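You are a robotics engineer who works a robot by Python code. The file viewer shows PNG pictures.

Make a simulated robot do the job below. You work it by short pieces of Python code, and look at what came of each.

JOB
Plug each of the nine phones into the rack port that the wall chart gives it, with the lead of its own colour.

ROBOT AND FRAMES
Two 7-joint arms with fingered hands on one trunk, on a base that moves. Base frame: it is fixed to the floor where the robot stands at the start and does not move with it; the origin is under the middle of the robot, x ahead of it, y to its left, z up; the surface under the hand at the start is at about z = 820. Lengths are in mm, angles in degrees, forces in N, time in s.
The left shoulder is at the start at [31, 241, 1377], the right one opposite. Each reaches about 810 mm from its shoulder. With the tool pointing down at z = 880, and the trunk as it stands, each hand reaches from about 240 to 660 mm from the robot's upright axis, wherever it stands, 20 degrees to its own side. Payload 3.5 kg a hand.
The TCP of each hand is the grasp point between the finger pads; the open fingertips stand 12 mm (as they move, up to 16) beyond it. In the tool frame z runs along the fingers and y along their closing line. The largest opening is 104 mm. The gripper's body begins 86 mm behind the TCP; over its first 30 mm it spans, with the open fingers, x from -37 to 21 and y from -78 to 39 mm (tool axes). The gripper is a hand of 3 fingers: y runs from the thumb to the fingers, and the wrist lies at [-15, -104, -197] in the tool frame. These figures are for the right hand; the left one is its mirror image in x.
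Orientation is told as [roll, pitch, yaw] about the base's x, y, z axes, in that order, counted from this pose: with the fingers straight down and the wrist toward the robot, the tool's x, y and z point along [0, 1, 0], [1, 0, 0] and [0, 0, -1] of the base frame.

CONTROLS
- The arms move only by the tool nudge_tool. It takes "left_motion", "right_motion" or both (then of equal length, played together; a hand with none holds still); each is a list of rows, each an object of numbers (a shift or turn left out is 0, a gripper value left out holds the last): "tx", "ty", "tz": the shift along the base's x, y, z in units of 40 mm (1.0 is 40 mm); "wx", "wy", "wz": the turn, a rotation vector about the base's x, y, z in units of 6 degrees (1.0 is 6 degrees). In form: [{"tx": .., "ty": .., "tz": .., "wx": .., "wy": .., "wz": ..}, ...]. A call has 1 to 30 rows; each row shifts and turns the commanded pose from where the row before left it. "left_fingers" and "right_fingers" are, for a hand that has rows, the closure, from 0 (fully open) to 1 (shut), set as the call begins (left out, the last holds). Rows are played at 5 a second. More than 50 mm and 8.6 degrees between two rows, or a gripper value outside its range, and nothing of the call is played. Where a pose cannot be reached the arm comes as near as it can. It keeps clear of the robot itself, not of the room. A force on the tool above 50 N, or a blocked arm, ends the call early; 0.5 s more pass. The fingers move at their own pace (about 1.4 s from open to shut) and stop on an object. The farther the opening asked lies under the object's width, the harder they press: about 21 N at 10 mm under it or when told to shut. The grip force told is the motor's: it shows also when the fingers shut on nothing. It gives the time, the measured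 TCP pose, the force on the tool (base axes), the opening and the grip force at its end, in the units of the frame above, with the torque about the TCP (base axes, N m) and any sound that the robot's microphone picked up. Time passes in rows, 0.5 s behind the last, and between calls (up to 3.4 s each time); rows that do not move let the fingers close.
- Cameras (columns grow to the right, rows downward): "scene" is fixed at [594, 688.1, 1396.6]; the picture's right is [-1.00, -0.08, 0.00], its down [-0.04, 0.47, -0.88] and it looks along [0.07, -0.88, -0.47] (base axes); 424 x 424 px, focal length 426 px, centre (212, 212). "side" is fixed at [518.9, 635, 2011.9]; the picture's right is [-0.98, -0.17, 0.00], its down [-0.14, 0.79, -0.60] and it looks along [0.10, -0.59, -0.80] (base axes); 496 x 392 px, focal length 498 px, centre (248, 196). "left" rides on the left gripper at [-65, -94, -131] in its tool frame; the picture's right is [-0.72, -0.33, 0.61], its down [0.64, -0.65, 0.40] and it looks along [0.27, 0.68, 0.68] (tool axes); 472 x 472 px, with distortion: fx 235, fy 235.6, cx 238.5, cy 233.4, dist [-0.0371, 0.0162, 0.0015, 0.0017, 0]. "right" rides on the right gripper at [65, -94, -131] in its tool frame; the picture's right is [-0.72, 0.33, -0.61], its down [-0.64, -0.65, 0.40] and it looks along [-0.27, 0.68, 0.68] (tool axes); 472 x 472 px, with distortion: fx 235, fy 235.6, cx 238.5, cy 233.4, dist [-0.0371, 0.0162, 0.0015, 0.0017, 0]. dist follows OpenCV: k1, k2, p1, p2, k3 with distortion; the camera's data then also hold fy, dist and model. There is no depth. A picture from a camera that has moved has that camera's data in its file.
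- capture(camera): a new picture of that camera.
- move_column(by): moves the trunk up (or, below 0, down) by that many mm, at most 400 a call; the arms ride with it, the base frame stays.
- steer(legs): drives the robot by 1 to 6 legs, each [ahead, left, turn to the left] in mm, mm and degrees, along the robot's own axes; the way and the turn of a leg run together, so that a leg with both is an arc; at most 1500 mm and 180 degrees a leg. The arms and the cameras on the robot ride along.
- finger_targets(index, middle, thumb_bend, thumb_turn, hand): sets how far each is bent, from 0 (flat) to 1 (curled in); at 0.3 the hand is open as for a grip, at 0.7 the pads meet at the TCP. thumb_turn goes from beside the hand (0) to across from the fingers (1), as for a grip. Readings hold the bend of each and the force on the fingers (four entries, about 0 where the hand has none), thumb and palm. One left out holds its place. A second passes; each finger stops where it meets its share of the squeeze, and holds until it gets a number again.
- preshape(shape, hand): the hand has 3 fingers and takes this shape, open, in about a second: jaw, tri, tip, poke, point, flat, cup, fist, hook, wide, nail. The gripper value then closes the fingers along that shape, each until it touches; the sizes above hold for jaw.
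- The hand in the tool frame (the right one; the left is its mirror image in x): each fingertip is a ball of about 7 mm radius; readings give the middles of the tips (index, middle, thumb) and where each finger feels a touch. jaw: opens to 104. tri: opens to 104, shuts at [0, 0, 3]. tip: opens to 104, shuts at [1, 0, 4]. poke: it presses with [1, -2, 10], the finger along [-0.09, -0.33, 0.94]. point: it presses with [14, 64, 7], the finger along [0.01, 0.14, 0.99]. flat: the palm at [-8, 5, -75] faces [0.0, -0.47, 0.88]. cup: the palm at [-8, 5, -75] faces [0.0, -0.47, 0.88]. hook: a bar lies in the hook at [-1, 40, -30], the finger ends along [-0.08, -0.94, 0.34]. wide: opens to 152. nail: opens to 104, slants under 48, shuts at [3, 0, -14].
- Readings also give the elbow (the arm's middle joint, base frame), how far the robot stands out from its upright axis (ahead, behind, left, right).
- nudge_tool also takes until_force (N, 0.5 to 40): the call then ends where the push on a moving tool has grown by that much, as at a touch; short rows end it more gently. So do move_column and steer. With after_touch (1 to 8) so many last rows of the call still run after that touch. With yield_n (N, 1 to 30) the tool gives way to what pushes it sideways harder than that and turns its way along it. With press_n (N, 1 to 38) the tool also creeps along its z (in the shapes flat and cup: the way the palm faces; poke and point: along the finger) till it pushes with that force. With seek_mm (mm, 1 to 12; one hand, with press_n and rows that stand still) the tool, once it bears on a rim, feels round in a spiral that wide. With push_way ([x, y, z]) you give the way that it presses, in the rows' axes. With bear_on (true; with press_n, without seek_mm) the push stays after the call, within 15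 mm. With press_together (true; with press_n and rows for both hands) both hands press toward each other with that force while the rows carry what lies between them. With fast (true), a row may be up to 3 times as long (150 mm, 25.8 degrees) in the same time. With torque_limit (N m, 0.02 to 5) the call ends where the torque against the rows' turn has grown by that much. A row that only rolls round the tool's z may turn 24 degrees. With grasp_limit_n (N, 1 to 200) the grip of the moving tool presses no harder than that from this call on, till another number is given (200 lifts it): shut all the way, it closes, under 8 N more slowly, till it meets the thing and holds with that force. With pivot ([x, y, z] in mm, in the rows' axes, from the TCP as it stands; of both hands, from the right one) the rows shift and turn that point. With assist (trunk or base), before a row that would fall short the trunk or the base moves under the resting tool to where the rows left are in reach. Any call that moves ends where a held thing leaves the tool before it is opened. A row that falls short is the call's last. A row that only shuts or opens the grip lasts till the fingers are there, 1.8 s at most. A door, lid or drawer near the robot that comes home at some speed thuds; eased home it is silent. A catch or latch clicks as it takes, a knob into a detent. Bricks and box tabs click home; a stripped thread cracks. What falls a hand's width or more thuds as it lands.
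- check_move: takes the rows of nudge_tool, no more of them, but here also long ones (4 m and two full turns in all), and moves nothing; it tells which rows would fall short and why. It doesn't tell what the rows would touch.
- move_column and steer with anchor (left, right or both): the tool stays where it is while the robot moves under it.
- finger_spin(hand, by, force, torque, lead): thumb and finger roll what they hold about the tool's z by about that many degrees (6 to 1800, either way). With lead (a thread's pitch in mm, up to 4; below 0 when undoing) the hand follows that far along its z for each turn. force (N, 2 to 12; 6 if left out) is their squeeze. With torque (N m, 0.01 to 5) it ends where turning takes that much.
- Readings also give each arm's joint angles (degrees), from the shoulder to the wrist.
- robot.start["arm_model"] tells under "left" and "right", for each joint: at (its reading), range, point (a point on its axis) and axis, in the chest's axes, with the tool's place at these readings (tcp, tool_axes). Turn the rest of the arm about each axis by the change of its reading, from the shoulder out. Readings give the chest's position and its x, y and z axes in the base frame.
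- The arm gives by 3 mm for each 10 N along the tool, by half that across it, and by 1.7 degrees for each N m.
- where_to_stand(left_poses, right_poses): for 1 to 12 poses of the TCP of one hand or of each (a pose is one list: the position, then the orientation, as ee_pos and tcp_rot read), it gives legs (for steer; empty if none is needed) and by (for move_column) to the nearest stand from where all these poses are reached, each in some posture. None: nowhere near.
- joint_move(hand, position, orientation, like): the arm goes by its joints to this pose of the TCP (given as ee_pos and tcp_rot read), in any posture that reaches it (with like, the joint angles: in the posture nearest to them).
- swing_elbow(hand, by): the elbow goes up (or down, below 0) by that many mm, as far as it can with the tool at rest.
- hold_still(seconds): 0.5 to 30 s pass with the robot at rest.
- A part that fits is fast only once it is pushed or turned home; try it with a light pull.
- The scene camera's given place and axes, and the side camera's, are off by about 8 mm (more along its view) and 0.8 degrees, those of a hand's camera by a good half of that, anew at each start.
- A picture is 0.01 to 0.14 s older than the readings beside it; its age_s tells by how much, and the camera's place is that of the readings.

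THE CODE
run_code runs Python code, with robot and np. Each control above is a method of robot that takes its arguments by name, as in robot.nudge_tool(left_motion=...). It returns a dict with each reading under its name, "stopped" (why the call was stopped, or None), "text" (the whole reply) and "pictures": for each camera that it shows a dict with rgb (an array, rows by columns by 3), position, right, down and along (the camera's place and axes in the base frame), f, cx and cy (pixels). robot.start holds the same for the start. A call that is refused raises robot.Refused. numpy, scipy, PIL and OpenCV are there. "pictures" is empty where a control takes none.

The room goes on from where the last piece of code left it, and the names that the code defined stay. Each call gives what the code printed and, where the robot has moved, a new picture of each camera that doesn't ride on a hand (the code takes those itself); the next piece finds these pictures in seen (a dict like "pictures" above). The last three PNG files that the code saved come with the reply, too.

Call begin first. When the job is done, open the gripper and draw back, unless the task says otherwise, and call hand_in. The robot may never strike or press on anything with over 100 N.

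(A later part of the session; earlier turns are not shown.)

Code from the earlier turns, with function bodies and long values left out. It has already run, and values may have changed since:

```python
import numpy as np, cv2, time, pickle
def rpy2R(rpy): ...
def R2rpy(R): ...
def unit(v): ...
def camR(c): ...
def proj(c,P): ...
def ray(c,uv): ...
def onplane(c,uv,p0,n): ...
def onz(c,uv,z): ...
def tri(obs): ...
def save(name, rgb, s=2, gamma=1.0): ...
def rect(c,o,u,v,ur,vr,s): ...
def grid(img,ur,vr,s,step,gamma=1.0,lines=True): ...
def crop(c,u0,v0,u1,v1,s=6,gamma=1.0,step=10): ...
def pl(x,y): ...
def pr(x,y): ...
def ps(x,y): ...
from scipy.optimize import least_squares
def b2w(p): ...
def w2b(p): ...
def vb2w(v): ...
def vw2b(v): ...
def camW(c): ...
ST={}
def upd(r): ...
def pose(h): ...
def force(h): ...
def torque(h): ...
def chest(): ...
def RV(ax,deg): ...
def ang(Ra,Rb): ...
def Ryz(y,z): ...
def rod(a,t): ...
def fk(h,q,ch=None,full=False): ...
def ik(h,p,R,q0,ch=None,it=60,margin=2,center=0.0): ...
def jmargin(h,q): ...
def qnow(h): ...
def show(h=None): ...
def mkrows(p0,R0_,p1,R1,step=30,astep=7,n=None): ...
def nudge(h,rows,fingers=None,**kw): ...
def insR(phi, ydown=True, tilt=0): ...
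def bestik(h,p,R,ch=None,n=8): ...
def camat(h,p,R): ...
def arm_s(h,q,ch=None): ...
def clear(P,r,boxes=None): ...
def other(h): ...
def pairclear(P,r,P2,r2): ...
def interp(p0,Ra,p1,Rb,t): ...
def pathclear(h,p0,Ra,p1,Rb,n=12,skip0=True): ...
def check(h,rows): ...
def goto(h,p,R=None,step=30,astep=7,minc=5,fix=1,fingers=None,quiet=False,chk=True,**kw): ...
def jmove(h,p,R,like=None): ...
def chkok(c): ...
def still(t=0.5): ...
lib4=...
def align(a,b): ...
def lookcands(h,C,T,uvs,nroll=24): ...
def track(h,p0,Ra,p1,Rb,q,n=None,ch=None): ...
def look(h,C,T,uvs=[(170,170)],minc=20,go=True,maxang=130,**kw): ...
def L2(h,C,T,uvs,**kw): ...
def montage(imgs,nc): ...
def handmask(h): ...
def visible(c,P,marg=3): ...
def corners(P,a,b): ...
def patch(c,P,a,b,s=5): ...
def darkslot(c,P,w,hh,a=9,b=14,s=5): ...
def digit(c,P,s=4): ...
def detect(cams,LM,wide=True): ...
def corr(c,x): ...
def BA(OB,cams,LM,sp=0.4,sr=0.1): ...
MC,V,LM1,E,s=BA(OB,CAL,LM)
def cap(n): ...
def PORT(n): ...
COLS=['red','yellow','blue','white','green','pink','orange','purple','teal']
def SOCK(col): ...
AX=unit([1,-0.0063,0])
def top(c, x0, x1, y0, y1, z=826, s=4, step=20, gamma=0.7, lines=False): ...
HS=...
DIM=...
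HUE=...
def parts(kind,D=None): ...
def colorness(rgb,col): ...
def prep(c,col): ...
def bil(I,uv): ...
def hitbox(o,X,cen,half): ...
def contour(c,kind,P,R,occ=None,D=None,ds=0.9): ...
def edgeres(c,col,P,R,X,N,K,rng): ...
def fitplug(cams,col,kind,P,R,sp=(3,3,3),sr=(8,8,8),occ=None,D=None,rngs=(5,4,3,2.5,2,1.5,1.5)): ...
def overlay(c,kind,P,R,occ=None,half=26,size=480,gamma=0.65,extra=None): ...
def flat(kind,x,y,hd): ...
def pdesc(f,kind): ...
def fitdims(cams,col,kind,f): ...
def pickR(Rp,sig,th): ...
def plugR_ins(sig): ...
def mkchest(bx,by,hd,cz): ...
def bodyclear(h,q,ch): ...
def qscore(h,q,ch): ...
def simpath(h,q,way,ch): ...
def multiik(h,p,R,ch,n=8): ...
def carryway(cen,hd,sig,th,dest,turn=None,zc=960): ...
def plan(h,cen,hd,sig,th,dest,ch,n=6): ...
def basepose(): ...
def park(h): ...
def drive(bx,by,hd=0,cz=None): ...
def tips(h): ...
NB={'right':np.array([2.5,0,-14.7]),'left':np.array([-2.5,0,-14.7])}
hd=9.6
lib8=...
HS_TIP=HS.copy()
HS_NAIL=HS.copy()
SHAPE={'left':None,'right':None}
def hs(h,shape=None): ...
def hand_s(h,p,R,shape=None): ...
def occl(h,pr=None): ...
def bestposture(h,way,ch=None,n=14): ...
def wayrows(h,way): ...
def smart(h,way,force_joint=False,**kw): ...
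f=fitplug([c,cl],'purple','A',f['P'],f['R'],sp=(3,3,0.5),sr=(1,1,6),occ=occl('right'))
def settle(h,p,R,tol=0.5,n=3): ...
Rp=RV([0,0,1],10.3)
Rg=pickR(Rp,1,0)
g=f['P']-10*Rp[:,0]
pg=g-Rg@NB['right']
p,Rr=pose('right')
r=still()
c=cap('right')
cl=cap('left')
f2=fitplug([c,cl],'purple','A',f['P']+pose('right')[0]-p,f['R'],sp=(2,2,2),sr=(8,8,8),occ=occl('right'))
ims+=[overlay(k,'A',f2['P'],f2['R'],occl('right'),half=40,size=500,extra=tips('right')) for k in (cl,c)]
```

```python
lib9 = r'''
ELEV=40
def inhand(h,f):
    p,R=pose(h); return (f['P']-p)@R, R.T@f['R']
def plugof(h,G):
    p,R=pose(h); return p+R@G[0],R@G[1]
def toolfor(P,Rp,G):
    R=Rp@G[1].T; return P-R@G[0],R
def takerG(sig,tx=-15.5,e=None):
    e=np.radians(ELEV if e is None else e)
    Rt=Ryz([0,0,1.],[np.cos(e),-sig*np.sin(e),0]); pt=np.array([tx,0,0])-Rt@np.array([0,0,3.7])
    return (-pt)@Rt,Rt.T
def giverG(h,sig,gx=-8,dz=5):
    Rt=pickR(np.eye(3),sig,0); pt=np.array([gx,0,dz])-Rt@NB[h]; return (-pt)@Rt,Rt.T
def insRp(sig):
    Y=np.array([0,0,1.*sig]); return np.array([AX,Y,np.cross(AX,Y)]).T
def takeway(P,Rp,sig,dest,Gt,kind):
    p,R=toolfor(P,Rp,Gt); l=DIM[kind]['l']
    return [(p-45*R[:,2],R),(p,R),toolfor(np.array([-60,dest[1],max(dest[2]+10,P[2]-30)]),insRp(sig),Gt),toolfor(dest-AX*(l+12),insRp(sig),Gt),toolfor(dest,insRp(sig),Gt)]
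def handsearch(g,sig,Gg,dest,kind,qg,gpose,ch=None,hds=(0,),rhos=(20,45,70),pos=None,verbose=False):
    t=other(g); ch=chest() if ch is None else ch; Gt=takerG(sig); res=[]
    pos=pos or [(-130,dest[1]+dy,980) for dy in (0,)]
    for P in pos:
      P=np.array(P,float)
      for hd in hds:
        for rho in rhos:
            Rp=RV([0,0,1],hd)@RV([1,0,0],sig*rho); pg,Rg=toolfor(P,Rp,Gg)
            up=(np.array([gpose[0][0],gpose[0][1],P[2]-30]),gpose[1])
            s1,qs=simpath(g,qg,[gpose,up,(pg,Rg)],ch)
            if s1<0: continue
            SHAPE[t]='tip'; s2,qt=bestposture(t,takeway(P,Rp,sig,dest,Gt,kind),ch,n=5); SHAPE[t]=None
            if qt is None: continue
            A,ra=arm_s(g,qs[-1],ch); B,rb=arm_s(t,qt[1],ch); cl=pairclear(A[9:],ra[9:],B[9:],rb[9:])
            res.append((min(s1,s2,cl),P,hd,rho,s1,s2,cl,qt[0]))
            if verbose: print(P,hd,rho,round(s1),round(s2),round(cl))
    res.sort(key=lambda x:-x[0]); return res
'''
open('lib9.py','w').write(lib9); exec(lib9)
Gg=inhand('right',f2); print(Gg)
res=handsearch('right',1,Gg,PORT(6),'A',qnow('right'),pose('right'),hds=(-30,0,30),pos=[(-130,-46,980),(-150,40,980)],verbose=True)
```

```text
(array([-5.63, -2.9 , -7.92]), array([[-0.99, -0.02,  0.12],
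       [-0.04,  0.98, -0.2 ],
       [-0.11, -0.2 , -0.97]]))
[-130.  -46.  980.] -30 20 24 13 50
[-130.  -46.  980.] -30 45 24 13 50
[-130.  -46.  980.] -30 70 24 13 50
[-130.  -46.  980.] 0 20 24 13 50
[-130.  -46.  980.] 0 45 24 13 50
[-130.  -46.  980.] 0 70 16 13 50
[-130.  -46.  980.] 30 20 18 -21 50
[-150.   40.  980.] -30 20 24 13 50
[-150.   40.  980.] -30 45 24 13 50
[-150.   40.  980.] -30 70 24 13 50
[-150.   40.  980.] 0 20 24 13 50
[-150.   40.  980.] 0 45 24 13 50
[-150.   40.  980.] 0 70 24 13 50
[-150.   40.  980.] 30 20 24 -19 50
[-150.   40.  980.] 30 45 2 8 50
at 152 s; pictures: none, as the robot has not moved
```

```python
sig=1; Gt=takerG(sig); Ph=np.array([-150,20,980.]); Rh=RV([1,0,0],45)
tw=takeway(Ph,Rh,sig,PORT(6),Gt,'A'); pre=(tw[1][0]-70*tw[1][1][:,2],tw[1][1])
p,Rr=pose('left'); goto('left',p+[-60,60,90],fix=0)
smart('left',[pre]+tw[1:],fingers=0.78); show('left')
p,Rr=pose('right'); goto('right',p+[0,0,90],step=15,fix=0)
pg,Rg=toolfor(Ph,Rh,Gg); goto('right',pg,Rg,step=15,astep=5); r=still(); show(); print(r.get('right_touch'),ST['left_fingertips'])
def both(): return [cap('right'),cap('left')]
def occ2(): return np.vstack([occl('left'),occl('right')])
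cs=both()
f=fitplug(cs,'purple','A',*plugof('right',Gg),sp=(2,2,2),sr=(8,8,8),occ=occ2()); print(pdesc(f,'A')); print(inhand('right',f))
save('a.png',montage([overlay(k,'A',f['P'],f['R'],occ2(),half=40,size=600,extra=np.vstack([tips('right'),tips('left')])) for k in cs],2),1)
save('b.png',montage([k['rgb'] for k in cs],2),1.5,0.75)
```

```text
left p [-221.4   53.4 1013.8] y [-0.01 -0.71  0.71] z [ 0.77 -0.46 -0.45] F [ 0.7  0.6 -0.8] w 19.5 gf 0.0 q [  68.   33. -114.  121.  -62.  -51.   84.]
left p [-221.4   53.4 1014. ] y [-0.01 -0.71  0.71] z [ 0.77 -0.46 -0.45] F [-0.1  0.   0.6] w 19.5 gf 0.0 q [  68.   33. -114.  121.  -62.  -51.   84.]
right p [-156.3   26.3  975.4] y [-0.05  0.83  0.55] z [-0.11  0.55 -0.83] F [-0.4 -1.   1.1] w 10.7 gf 4.5 q [ 60.  37. -71.  74. 138. -60. -86.]
[[-0.6, 7.1, -7.5], None, [-1.3, -9.3, -8.6]] [[-0.2, 17.7, 3.7], [9.0, -3.5, -46.9], [-0.8, -19.3, 2.6]]
cen [-160.    24.8  977.2] head -5.1 pitch 16.0 roll 40.7 q 0.67 sd [0.2 0.2 0.2 1.7 0.7 0.7]
(array([-7.21,  0.36, -6.43]), array([[-0.92,  0.07,  0.37],
       [ 0.04,  0.99, -0.11],
       [-0.38, -0.09, -0.92]]))
at 160 s; pictures: scene, side, a.png, b.png
```

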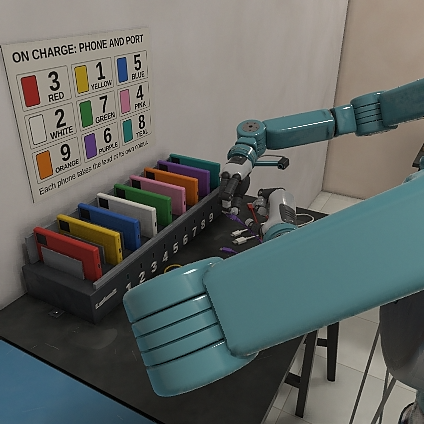

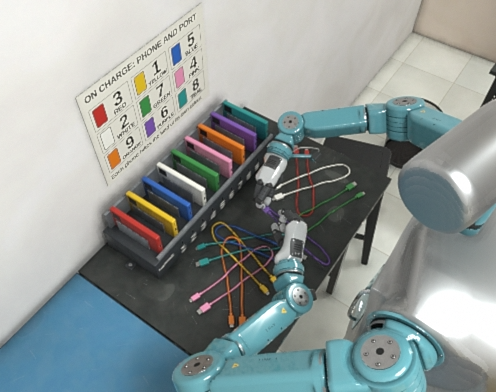

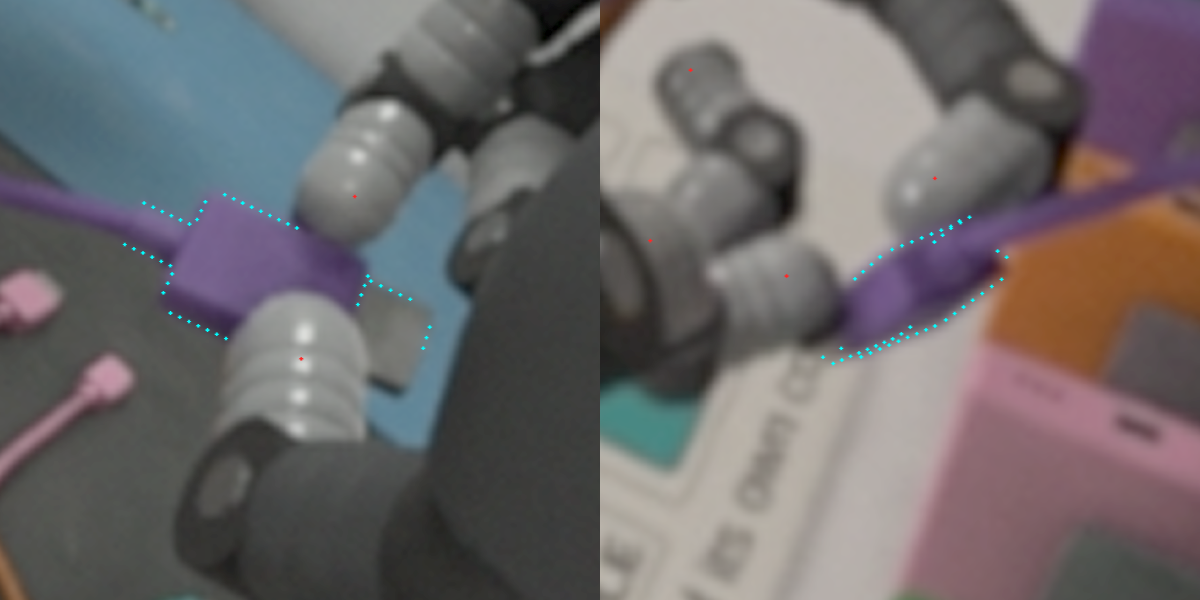

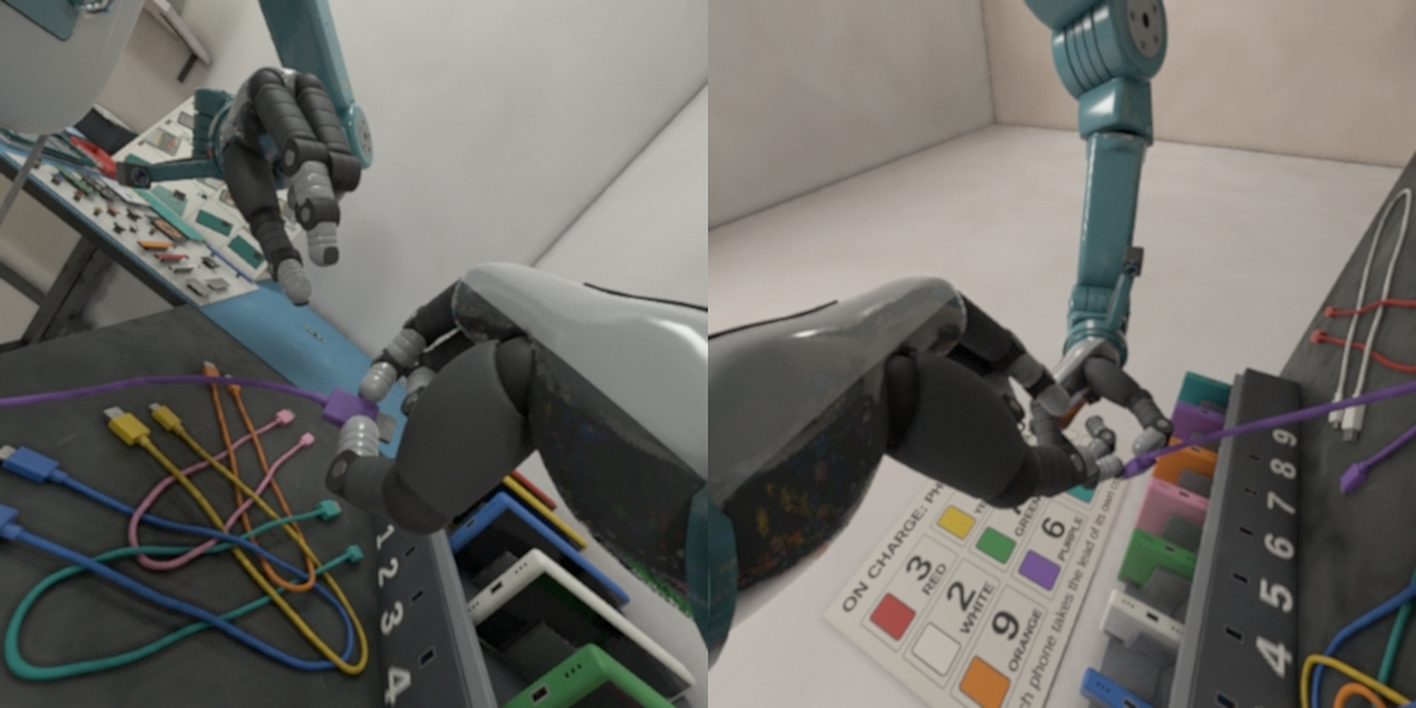

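```python
pt,Rt=toolfor(f['P'],f['R'],takerG(sig,-16))
goto('left',pt-25*Rt[:,2],Rt,minc=5,fix=0,step=15) if False else None
def mv(h,p,R,step=10,astep=4,**kw):
    p0,Ra=pose(h); rows=mkrows(p0,Ra,np.asarray(p,float),R,step,astep)
    for i in range(0,len(rows),30):
        r=nudge(h,rows[i:i+30],**kw)
        if r['stopped']: print('STOPPED',r['stopped']); break
    return r
mv('left',pt-25*Rt[:,2],Rt); print(settle('left',pt-25*Rt[:,2],Rt))
cs=both(); f=fitplug(cs,'purple','A',f['P'],f['R'],sp=(2,2,2),sr=(5,5,5),occ=occ2()); print(pdesc(f,'A'))
pt,Rt=toolfor(f['P'],f['R'],takerG(sig,-16))
mv('left',pt,Rt,step=5); print(settle('left',pt,Rt)); show()
cs=both(); f=fitplug(cs,'purple','A',f['P'],f['R'],sp=(2,2,2),sr=(5,5,5),occ=occ2()); print(pdesc(f,'A'))
print((tips('left')-f['P'])@f['R'],(tips('right')-f['P'])@f['R'],ST['left_finger forces'])
save('a.png',montage([overlay(k,'A',f['P'],f['R'],occ2(),half=40,size=600,extra=np.vstack([tips('right'),tips('left')])) for k in cs],2),1)
```

```text
[ 0.86  0.78 -0.66]
cen [-160.3   23.5  977.3] head -6.0 pitch 16.0 roll 40.6 q 0.70 sd [0.2 0.2 0.3 3.3 1.3 0.8]
[-0.73  1.41  0.38]
left p [-167.8   27.4  977.3] y [-0.28 -0.62  0.73] z [ 0.79 -0.58 -0.19] F [ 0.2 -0.8  0.4] w 19.5 gf 0.0 q [  64.   23. -116.   90.  -97.  -55.  113.]
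right p [-156.3   26.2  975.4] y [-0.05  0.83  0.55] z [-0.11  0.55 -0.83] F [0.5 1.2 0.1] w 11.1 gf 4.7 q [ 60.  37. -71.  74. 138. -60. -86.]
cen [-160.4   23.7  977.4] head -7.2 pitch 15.7 roll 40.8 q 0.50 sd [0.2 0.5 0.8 4.4 2.2 1.2]
[[-16.7    0.92  17.43]
 [-50.42  39.84  -3.62]
 [-18.15   1.1  -19.57]] [[ -6.03  12.35   8.47]
 [ 22.15   2.44  45.45]
 [ -4.67 -12.95  12.82]] [0.0, 0.0, 0.0, 0.0, 0.0, 0.1]
at 170 s; pictures: scene, side, a.png
```

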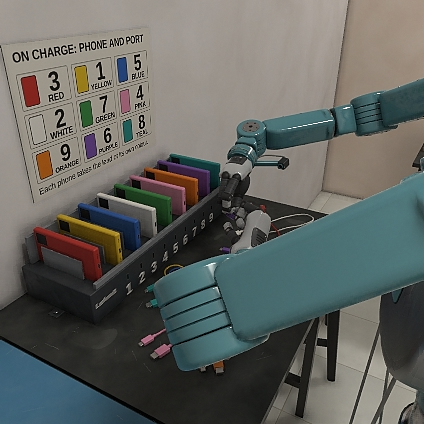

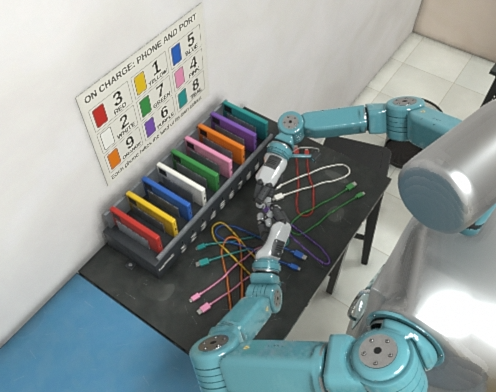

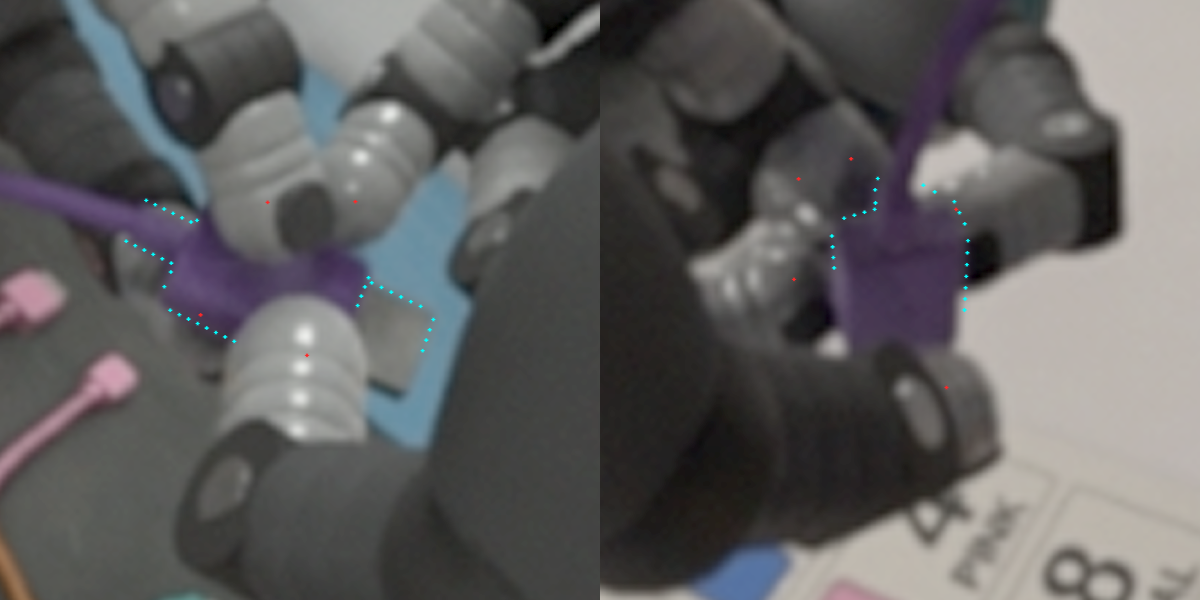

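```python
r=nudge('left',[{}]*5,fingers=1.0); show(); print(ST['left_fingertips'],ST['left_finger forces'],r.get('left_touch'))
r=nudge('right',[{}]*3,fingers=0.66)
p,Rr=pose('right'); d=unit(f['R']@[1,0,0.2]); mv('right',p+d*35,Rr); 
r=still(); show(); print(ST['left_fingertips'],ST['left_finger forces'],r.get('left_touch'))
cs=both(); f=fitplug(cs,'purple','A',f['P'],f['R'],sp=(2,2,2),sr=(8,8,8),occ=occ2()); print(pdesc(f,'A'))
print((tips('left')-f['P'])@f['R'])
save('a.png',montage([overlay(k,'A',f['P'],f['R'],occ2(),half=40,size=600,extra=np.vstack([tips('right'),tips('left')])) for k in cs],2),1)
```

```text
left p [-167.7   27.6  977.3] y [-0.28 -0.62  0.73] z [ 0.79 -0.58 -0.19] F [-0.3  0.3  1.8] w 1.6 gf 20.7 q [  64.   23. -116.   90.  -97.  -55.  113.]
right p [-156.3   26.2  974.9] y [-0.05  0.83  0.55] z [-0.11  0.55 -0.83] F [ 0.5  0.2 -1.9] w 10.7 gf 4.9 q [ 60.  37. -71.  74. 138. -60. -86.]
[[-1.7, 6.4, 4.1], [8.3, -4.7, -56.9], [0.2, -8.7, 2.7]] [20.5, 0.0, 0.0, 0.0, 19.5, 0.1] [[-1.0, 4.0, 2.8], None, [-1.0, -4.5, 3.4]]
left p [-167.7   27.6  977. ] y [-0.28 -0.62  0.73] z [ 0.8  -0.58 -0.19] F [-0.5  0.9  0.7] w 1.7 gf 21.1 q [  64.   23. -116.   90.  -97.  -55.  113.]
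right p [-127.6   18.6  988.6] y [-0.05  0.83  0.55] z [-0.11  0.54 -0.83] F [ 0.1 -0.2  0. ] w 34.7 gf 0.0 q [ 64.  33. -69.  65. 138. -66. -87.]
[[-1.7, 6.4, 4.1], [7.4, -2.8, -58.7], [-1.8, -9.3, 3.1]] [19.2, 0.0, 0.0, 0.0, 19.4, 0.0] [[-2.2, 4.0, 3.7], None, [-1.8, -4.5, 2.6]]
cen [-160.2   22.5  974.1] head -4.2 pitch 16.5 roll 25.0 q 0.47 sd [0.2 0.8 1.6 4.4 3.  2. ]
[[-16.8    0.72   7.81]
 [-57.61  50.09  10.8 ]
 [-17.4    5.32  -7.23]]
at 175 s; pictures: scene, side, a.png
```

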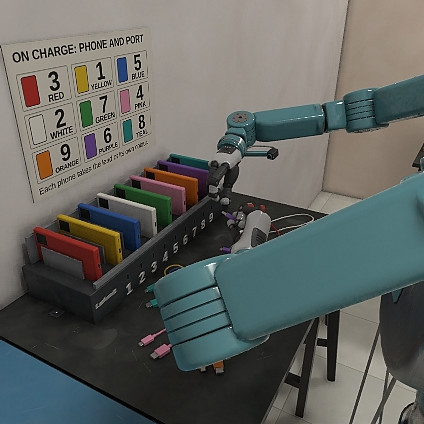

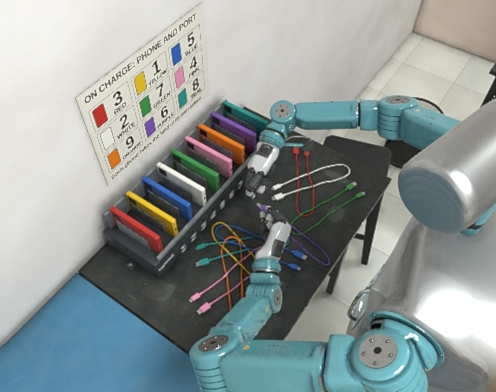

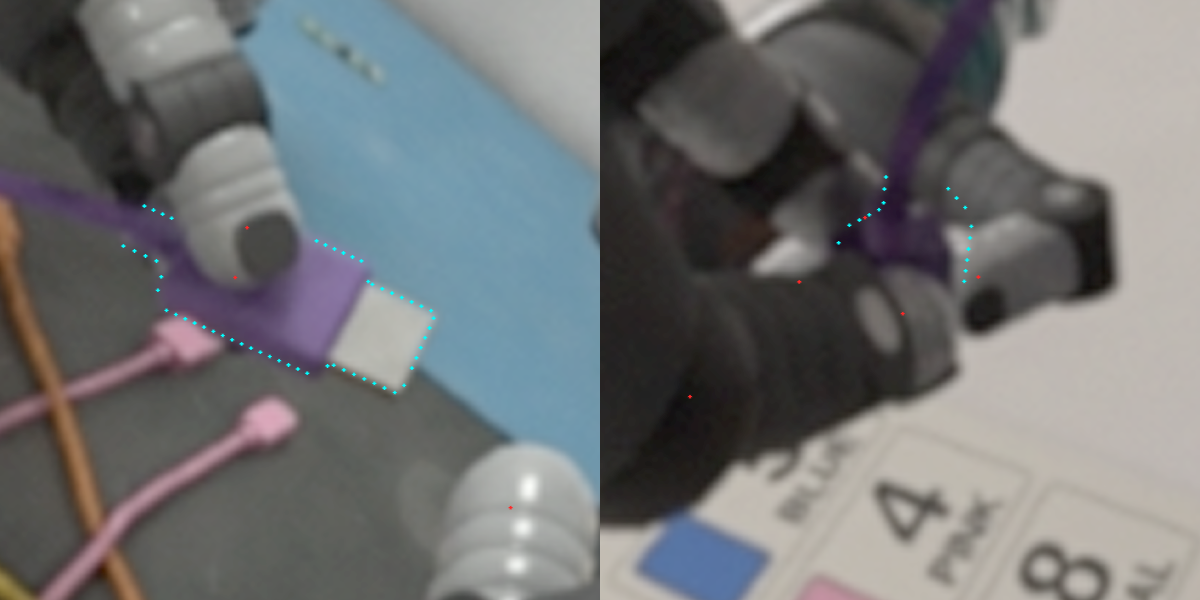

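```python
Gt=takerG(sig,-17); 
p,Rr=pose('right'); mv('right',p+[10,-80,40],Rr,step=25)
pa,Ra_=toolfor(PORT(6)+[-50,0,50],insRp(sig),Gt); pb,Rb_=toolfor(PORT(6)+[-28,0,0],insRp(sig),Gt)
goto('left',pa,Ra_,step=15,astep=5,fix=0); goto('left',pb,Rb_,step=10,fix=0); still(); show('left')
UV=[(150,170),(110,250),(100,130),(200,100),(120,330)]
T=PORT(6)+[-25,0,0]
c1=look('right',T+[-70,-150,70],T,UV,maxang=170); show('right')
c2=look('right',T+[-30,-60,185],T,UV,maxang=170); show('right')
cs=[c for c in (c1,c2) if c]; still()
f=fitplug(cs,'purple','A',*plugof('left',Gt),sp=(2,2,1),sr=(3,3,8),occ=occl('left')); print(pdesc(f,'A'))
print((tips('left')-f['P'])@f['R'])
def portpts(Q,kind):
    w,h=(2.5,6.3) if kind=='A' else (1.5,4.3)
    return Q+np.array([[0,0,0]]+[[0,i*w,j*h] for i in(-1,1) for j in(-1,0,1)])
save('a.png',montage([overlay(k,'A',f['P'],f['R'],occl('left'),half=45,size=700,extra=np.vstack([tips('left'),portpts(PORT(6),'A')])) for k in cs],2),1)
save('b.png',montage([k['rgb'] for k in cs],2),1.5,0.75)
```

```text
OFF left [-2.1  1.6 -1.8] 0.4
left p [-54.3 -44.3 868.7] y [-0. -1.  0.] z [ 0.77 -0.   -0.64] F [ 0.2 -0.5 -0.2] w 1.7 gf 21.1 q [  72.   -8. -115.   55.    0.  -21.   31.]
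no look pose 0
right p [-116.   -62.2 1028.6] y [-0.05  0.83  0.55] z [-0.11  0.55 -0.83] F [-0.2  0.1  0.5] w 34.7 gf 0.1 q [ 68.  40. -67.  61. 141. -77. -88.]
right p [-118.8 -145.9  896.8] y [ 0.58 -0.41 -0.7 ] z [-0.59  0.38 -0.71] F [0.1 0.  0.9] w 34.7 gf 0.1 q [  88.   33. -114.   62.  105.  -68.   60.]
cen [-46.4 -43.5 867. ] head 0.7 pitch 0.8 roll 105.1 q 0.69 sd [0.7 2.4 0.8 1.3 1.1 5.3]
[[-17.     0.88   7.97]
 [-59.54  43.32 -14.65]
 [-18.29  -1.86  -9.34]]
at 187 s; pictures: scene, side, a.png, b.png
```

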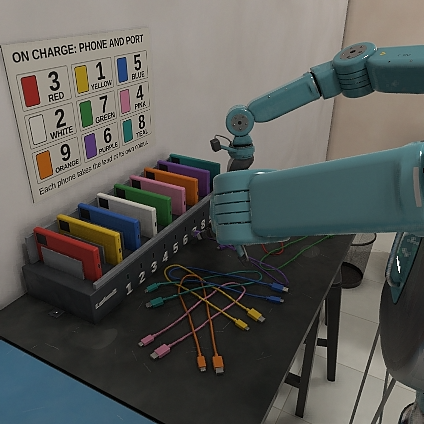

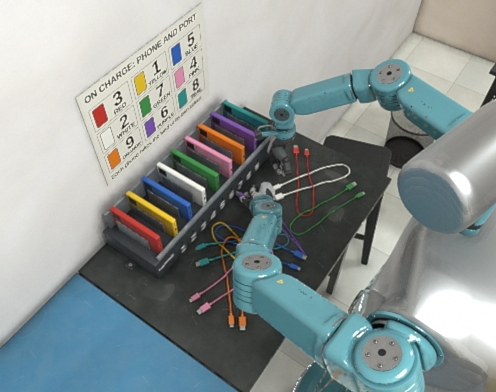

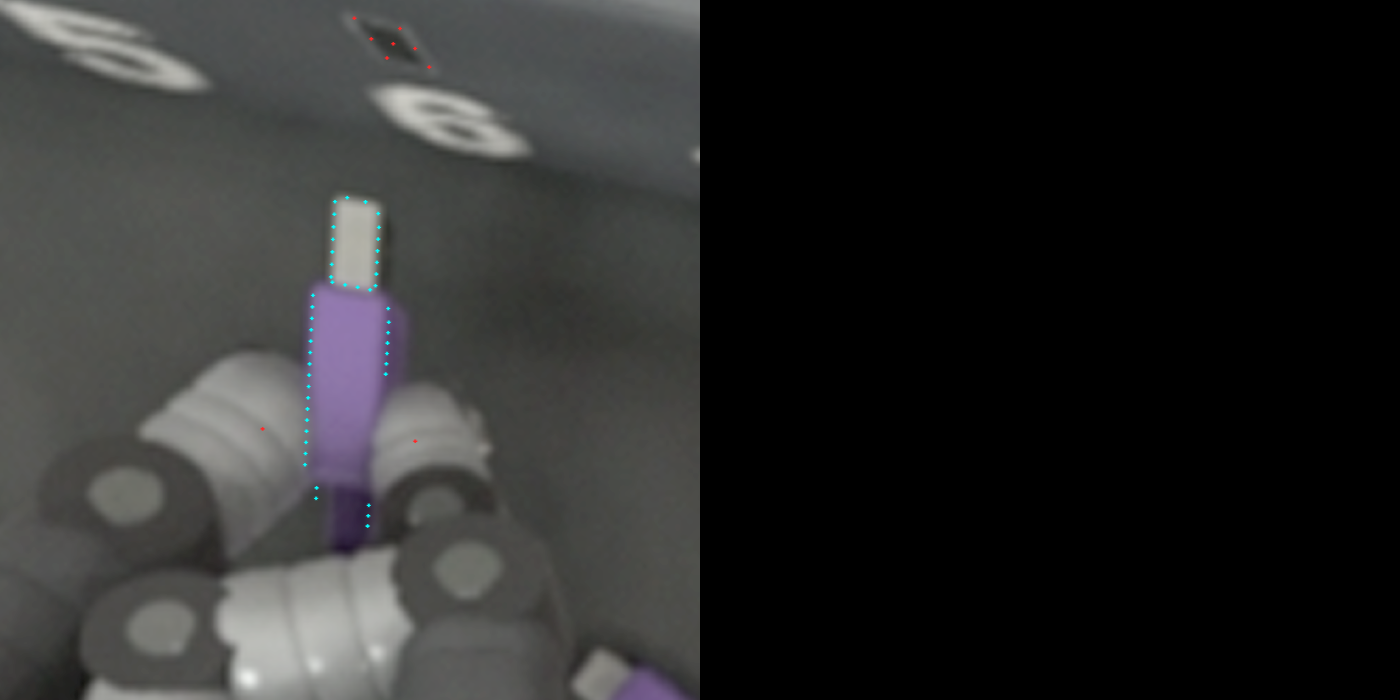

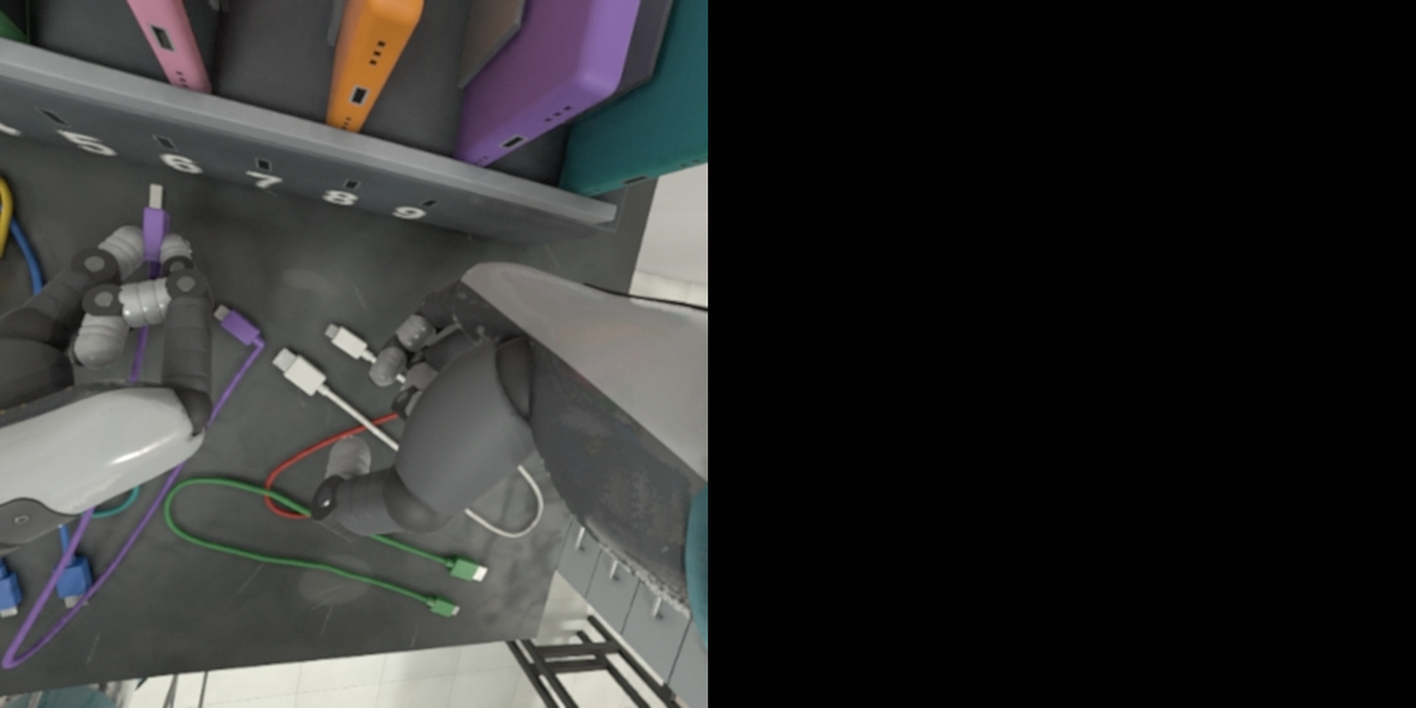

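```python
lib10 = r'''
def colorness(rgb,col):
    rgb=np.asarray(rgb,float); m=rgb.mean(-1,keepdims=True); ch=rgb-m
    if col=='white': return np.clip((m[...,0]-55)/70,0,1)*np.clip(1.5-np.linalg.norm(ch,axis=-1)/(m[...,0]+10)*6,0,1)
    h=np.array(HUE[col],float); hc=h-h.mean(); s0=np.linalg.norm(hc)/(h.mean()+12); hc=unit(hc)
    a=ch@hc; b=np.linalg.norm(ch-a[...,None]*hc,axis=-1)
    return np.clip((a-1.5*np.maximum(b-0.3*a,0))/(m[...,0]+12)/s0/0.75,0,1)
def edgeres(c,col,P,R,X,N,K,rng):
    I=prep(c,col); uv=proj(c,P+X@R.T); n=proj(c,P+(X+N*0.3)@R.T)-uv; n/=np.linalg.norm(n,axis=1)[:,None]
    ss=np.arange(-rng,rng+1e-6,0.25); pos=uv[:,None]+ss[None,:,None]*n[:,None]
    f=lambda d: bil(I,(pos+d*n[:,None]).reshape(-1,2)).reshape(len(X),len(ss),4)
    a=f(-0.75);b=f(0.75); ai=f(-1.8); bo=f(1.8)
    g=np.linalg.norm(a[...,:3]-b[...,:3],axis=2)
    wc=np.clip(ai[...,3]-bo[...,3],0,1)*np.clip(1.3-2*bo[...,3],0,1)
    sh=(K==1)[:,None]
    if col!='white': g=np.where(sh,g,0.5*g+50*np.maximum(a[...,3]-b[...,3],0))
    w=np.where(sh,(1-ai[...,3]*(col!='white'))*0.7,wc)
    sco=np.minimum(g,45)*(0.02+w)*np.exp(-0.5*(ss/rng*1.2)**2)[None]; j=sco.argmax(1); i=np.arange(len(X))
    for _ in range(4):
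        jl=np.maximum(j-1,0); jr=np.minimum(j+1,len(ss)-1); j=np.where(g[i,jl]>g[i,j],jl,np.where(g[i,jr]>g[i,j],jr,j))
    wt=np.clip(g[i,j]*w[i,j]/14,0,1)*((j>0)&(j<len(ss)-1))*((uv>1)&(uv<470)).all(1)
    return uv+ss[j][:,None]*n,n,wt
def lookany(h,T,offs,uvs=None,**kw):
    for o in offs:
        o=np.array(o,float)
        r=look(h,T+o,T,uvs or UV,go=False,maxang=170,quietfail=True,**kw)
        if r is not None:
            goto(h,*r,chk=False,fix=0); still(0.6); return cap(h)
    print('no view'); return None
'''
open('lib10.py','w').write(lib10); exec(lib10)
exec(lib4.replace("print('no look pose',len(res)); return None","return None if kw.get('quietfail') else print('no look pose',len(res))"))
c1=lookany('right',T,[(-50,-170,60),(-90,-160,60),(-50,-170,100),(-100,-170,100),(-60,-200,120)],minc=15); show('right'); print(c1['position']-T)
for k in (c2,): k.pop('_purple',None)
cs=[c1,c2]
f=fitplug(cs,'purple','A',*plugof('left',Gt),sp=(2,2,1),sr=(3,3,8),occ=occl('left')); print(pdesc(f,'A'))
print((tips('left')-f['P'])@f['R'])
save('a.png',montage([overlay(k,'A',f['P'],f['R'],occl('left'),half=45,size=700,extra=np.vstack([tips('left'),portpts(PORT(6),'A')])) for k in cs],2),1)
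save('b.png',c1['rgb'],2,0.75)
```

```text
right p [-20.4 -65.6 955.9] y [-0.37  0.84  0.4 ] z [ 0.72  0.53 -0.45] F [-0.4  0.  -0.4] w 34.7 gf 0.0 q [ 52.  38. -62.  57. -22.  53.  19.]
[ -90.16 -162.79   56.8 ]
cen [-45.7 -43.8 863.6] head 1.5 pitch 0.7 roll 93.5 q 0.62 sd [0.2 0.2 0.1 1.  0.6 0.8]
[[-17.87   2.55   7.45]
 [-60.32  48.55  -6.81]
 [-18.68   3.16  -9.75]]
at 193 s; pictures: scene, side, a.png, b.png
```

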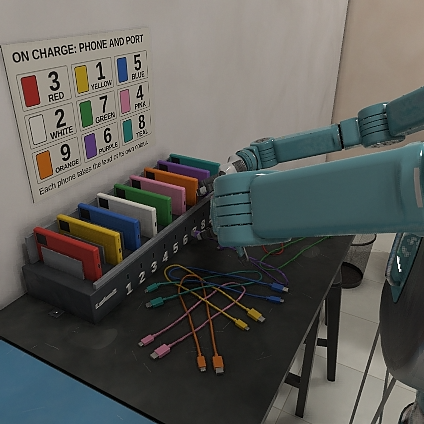

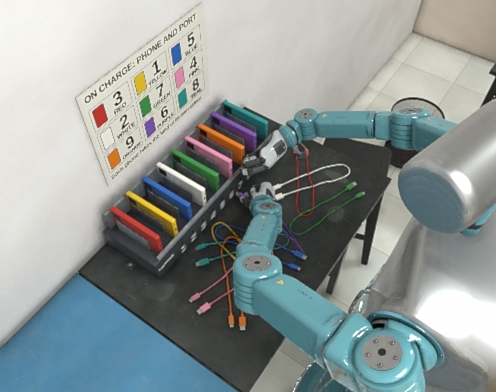

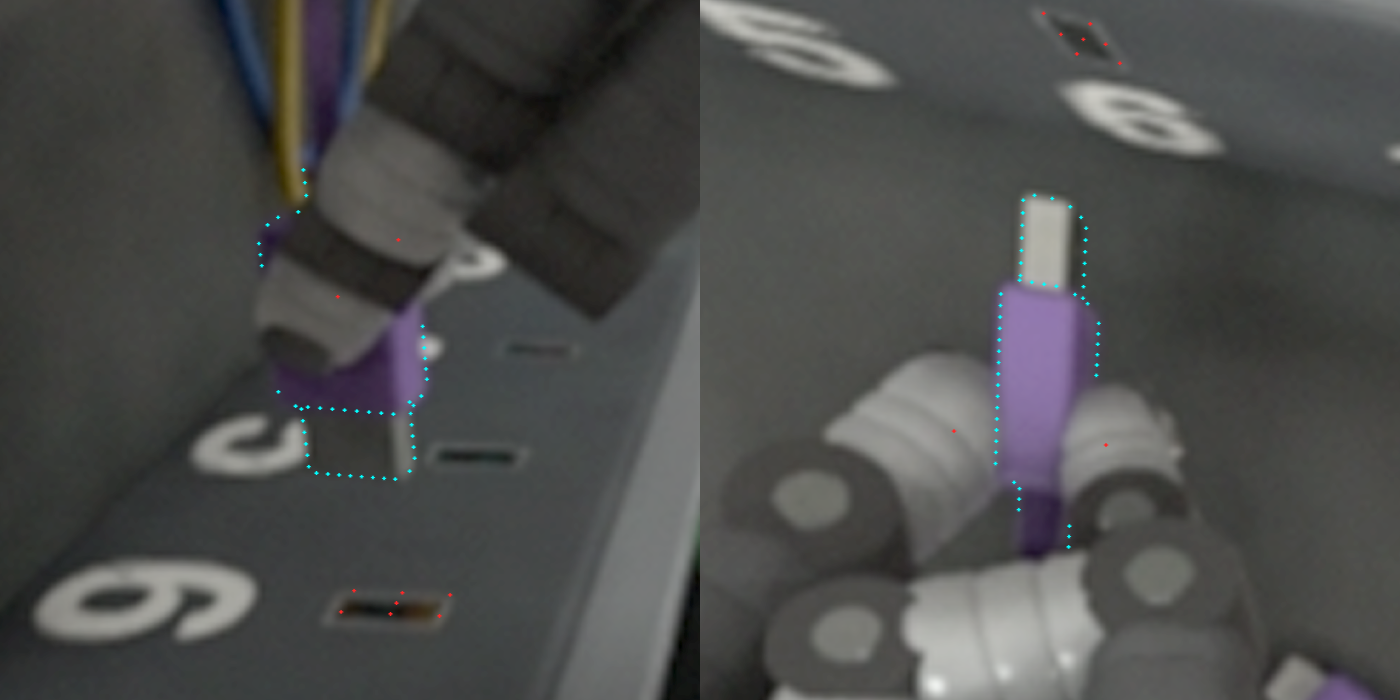

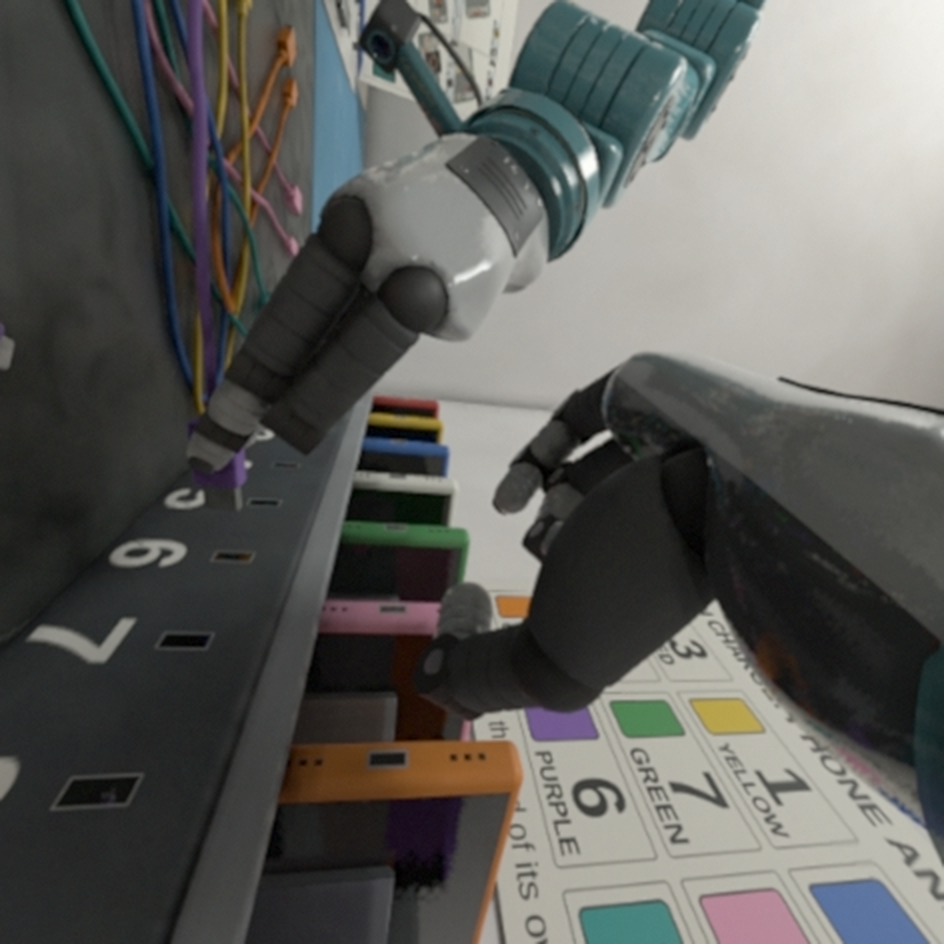

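```python
lib11 = r'''
LMK={}
for i in range(9):
    LMK['p%d'%i]=PORT(i+1); LMK['s%d'%i]=SOCK(COLS[i])
    d=LM1['d%d'%i].copy(); d[0]=-3.95+0.0063*d[1]; LMK['d%d'%i]=d
USED=set()
def unocc(c,P,S,marg):
    d=P-c['position']; L=np.linalg.norm(d); u=d/L; Q=S[:,:3]-c['position']; t=Q@u
    return not (((Q**2).sum(1)-t**2<(S[:,3]+marg)**2)&(t<L)&(t>0)).any()
def register(c,near=None,quiet=False,extra=None):
    S=occl(other(c['name'])); P_,r_=arm_s(other(c['name']),qnow(other(c['name']))); S=np.vstack([S,np.c_[P_,r_,r_*0]])
    if extra is not None: S=np.vstack([S,extra])
    X=[];U=[];W=[]
    for n,P in LMK.items():
        if n in USED: continue
        u=unit(P-c['position']); dist=np.linalg.norm(P-c['position'])
        if u[0]<0.22 or u[0]/dist<0.22/260: continue
        if n[0]=='d':
            if not visible(c,corners(P,15,15)) or not unocc(c,P,S,14): continue
            Q=digit(c,P); sc=0.7
        elif n[0]=='p':
            if not visible(c,corners(P,6,10)) or not unocc(c,P,S,7): continue
            Q,sc=darkslot(c,P,5,12.6,9,13)
        else:
            if not visible(c,corners(P,6,8)) or not unocc(c,P,S,6): continue
            Q,sc=darkslot(c,P,3,8.4,6.5,10)
        if sc>0.6 and np.linalg.norm(Q-P)<7:
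            X.append(P);U.append(proj(c,Q)); W.append((0.6 if n[0]!='p' else 1)*(1 if near is None else 1/(1+(np.linalg.norm(P-near)/90)**2)))
    if len(X)<2:
        if not quiet: print('  register: only',len(X))
        return c
    X=np.array(X);U=np.array(U);W=np.array(W)[:,None]
    s=least_squares(lambda x:np.r_[((proj(corr(c,x),X)-U)*W/0.25).ravel(),x/([1.0]*3+[0.15]*3)],np.zeros(6),loss='cauchy',f_scale=2)
    c2=corr(c,s.x); e=np.linalg.norm(proj(c2,X)-U,axis=1)
    if not quiet: print('  register n',len(X),'med %.2f'%np.median(e),'shift',(c2['position']-c['position']).round(1),s.x[3:].round(2))
    return c2
def plugocc(P,R,kind): return np.array([np.r_[P+R[:,0]*x,7,0] for x in (DIM[kind]['l']-4,-4,-12,-20)])
def portpts(Q,kind):
    w,h=(2.5,6.3) if kind=='A' else (1.5,4.3)
    return Q+np.array([[0,0,0]]+[[0,i*w,j*h] for i in(-1,1) for j in(-1,0,1)])
'''
open('lib11.py','w').write(lib11); exec(lib11)
cs=[register(k,PORT(6),extra=plugocc(f['P'],f['R'],'A')) for k in (c1,c2)]
f=fitplug(cs,'purple','A',f['P'],f['R'],sp=(2,2,1),sr=(3,3,8),occ=occl('left')); print(pdesc(f,'A'),f['tip'])
Gt=inhand('left',f)
pb,Rb_=toolfor(PORT(6)-AX*(10.2+5),insRp(sig),Gt)
p0,R0_=pose('left'); print('move',pb-p0,ang(Rb_,R0_))
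mv('left',pb,Rb_,step=4,astep=1.5); still(); print(pose('left')[0]-pb,ang(pose('left')[1],Rb_))
c=register(cap('right'),PORT(6),extra=plugocc(*plugof('left',Gt),'A'))
f=fitplug([c],'purple','A',*plugof('left',Gt),sp=(1,1,0.5),sr=(1,1,3),occ=occl('left')); print(pdesc(f,'A'),f['tip']-PORT(6))
save('a.png',overlay(c,'A',f['P'],f['R'],occl('left'),half=35,size=700,extra=np.vstack([tips('left'),portpts(PORT(6),'A')])),1)
```

```text
register n 7 med 0.14 shift [0.3 2.1 0.5] [-0.03  0.04  0.02]
  register n 13 med 0.35 shift [ 0.2  0.3 -1.1] [-0.    0.05 -0.14]
cen [-46.3 -44.2 865. ] head 2.0 pitch 0.1 roll 93.9 q 0.64 sd [0.2 0.1 0.1 1.  0.7 0.8] [-24.07 -43.44 865.04]
move [14.83 -1.1   2.82] 4.57451314401494
[ 0.78 -0.35  0.48] 0.3354856697851091
  register n 5 med 0.18 shift [0.1 1.9 0.5] [-0.03  0.04  0.05]
cen [-31.6 -46.4 867.3] head 0.0 pitch 0.8 roll 90.3 q 0.68 sd [0.6 0.4 1.  1.  1.  0.7] [-5.19 -0.39 -0.29]
at 195 s; pictures: scene, side, a.png
```

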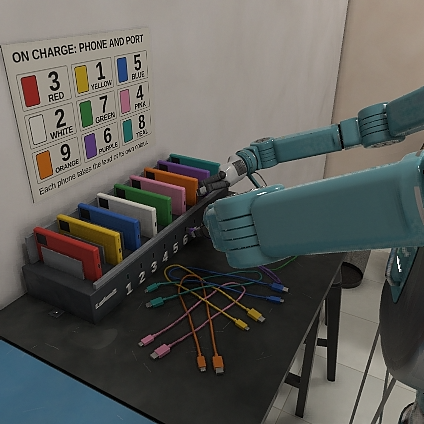

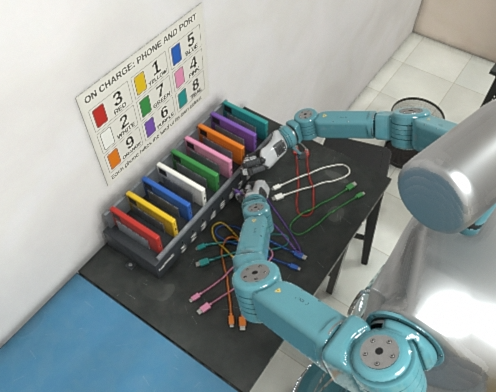

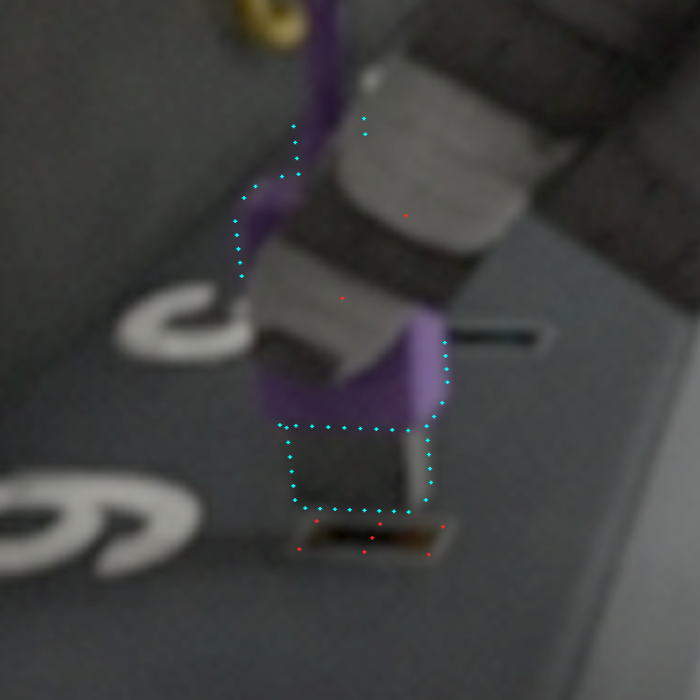

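```python
Gt=inhand('left',f)
def depth(h,G,dest,kind): 
    P,R=plugof(h,G); return (P+R[:,0]*DIM[kind]['l']-dest).round(1)
p0,R0_=pose('left')
r=nudge('left',mkrows(p0,R0_,p0+AX*16,R0_,n=16),until_force=4); print(r['stopped']); print(depth('left',Gt,PORT(6),'A'),force('left'))
r=still(); print(depth('left',Gt,PORT(6),'A'),force('left'),torque('left'))
c=register(cap('right'),PORT(6),extra=plugocc(*plugof('left',Gt),'A'))
save('a.png',overlay(c,'A',*plugof('left',Gt),occl('left'),half=35,size=700,extra=np.vstack([tips('left'),portpts(PORT(6),'A')])),1)
```

```text
stopped in row 11 (left hand): the force on the tool changed by as much as was asked; the commanded pose now lies on the row's line, as far along as the tool got
[ 4.  -1.2  0. ] [-0.15 -1.61  0.5 ]
[ 3.9 -1.3  0. ] [-0.86 -0.28  0.8 ] [ 0.02 -0.02 -0.01]
  register n 4 med 0.22 shift [0.2 2.  0.5] [-0.03 -0.01  0.01]
at 198 s; pictures: scene, side, a.png
```

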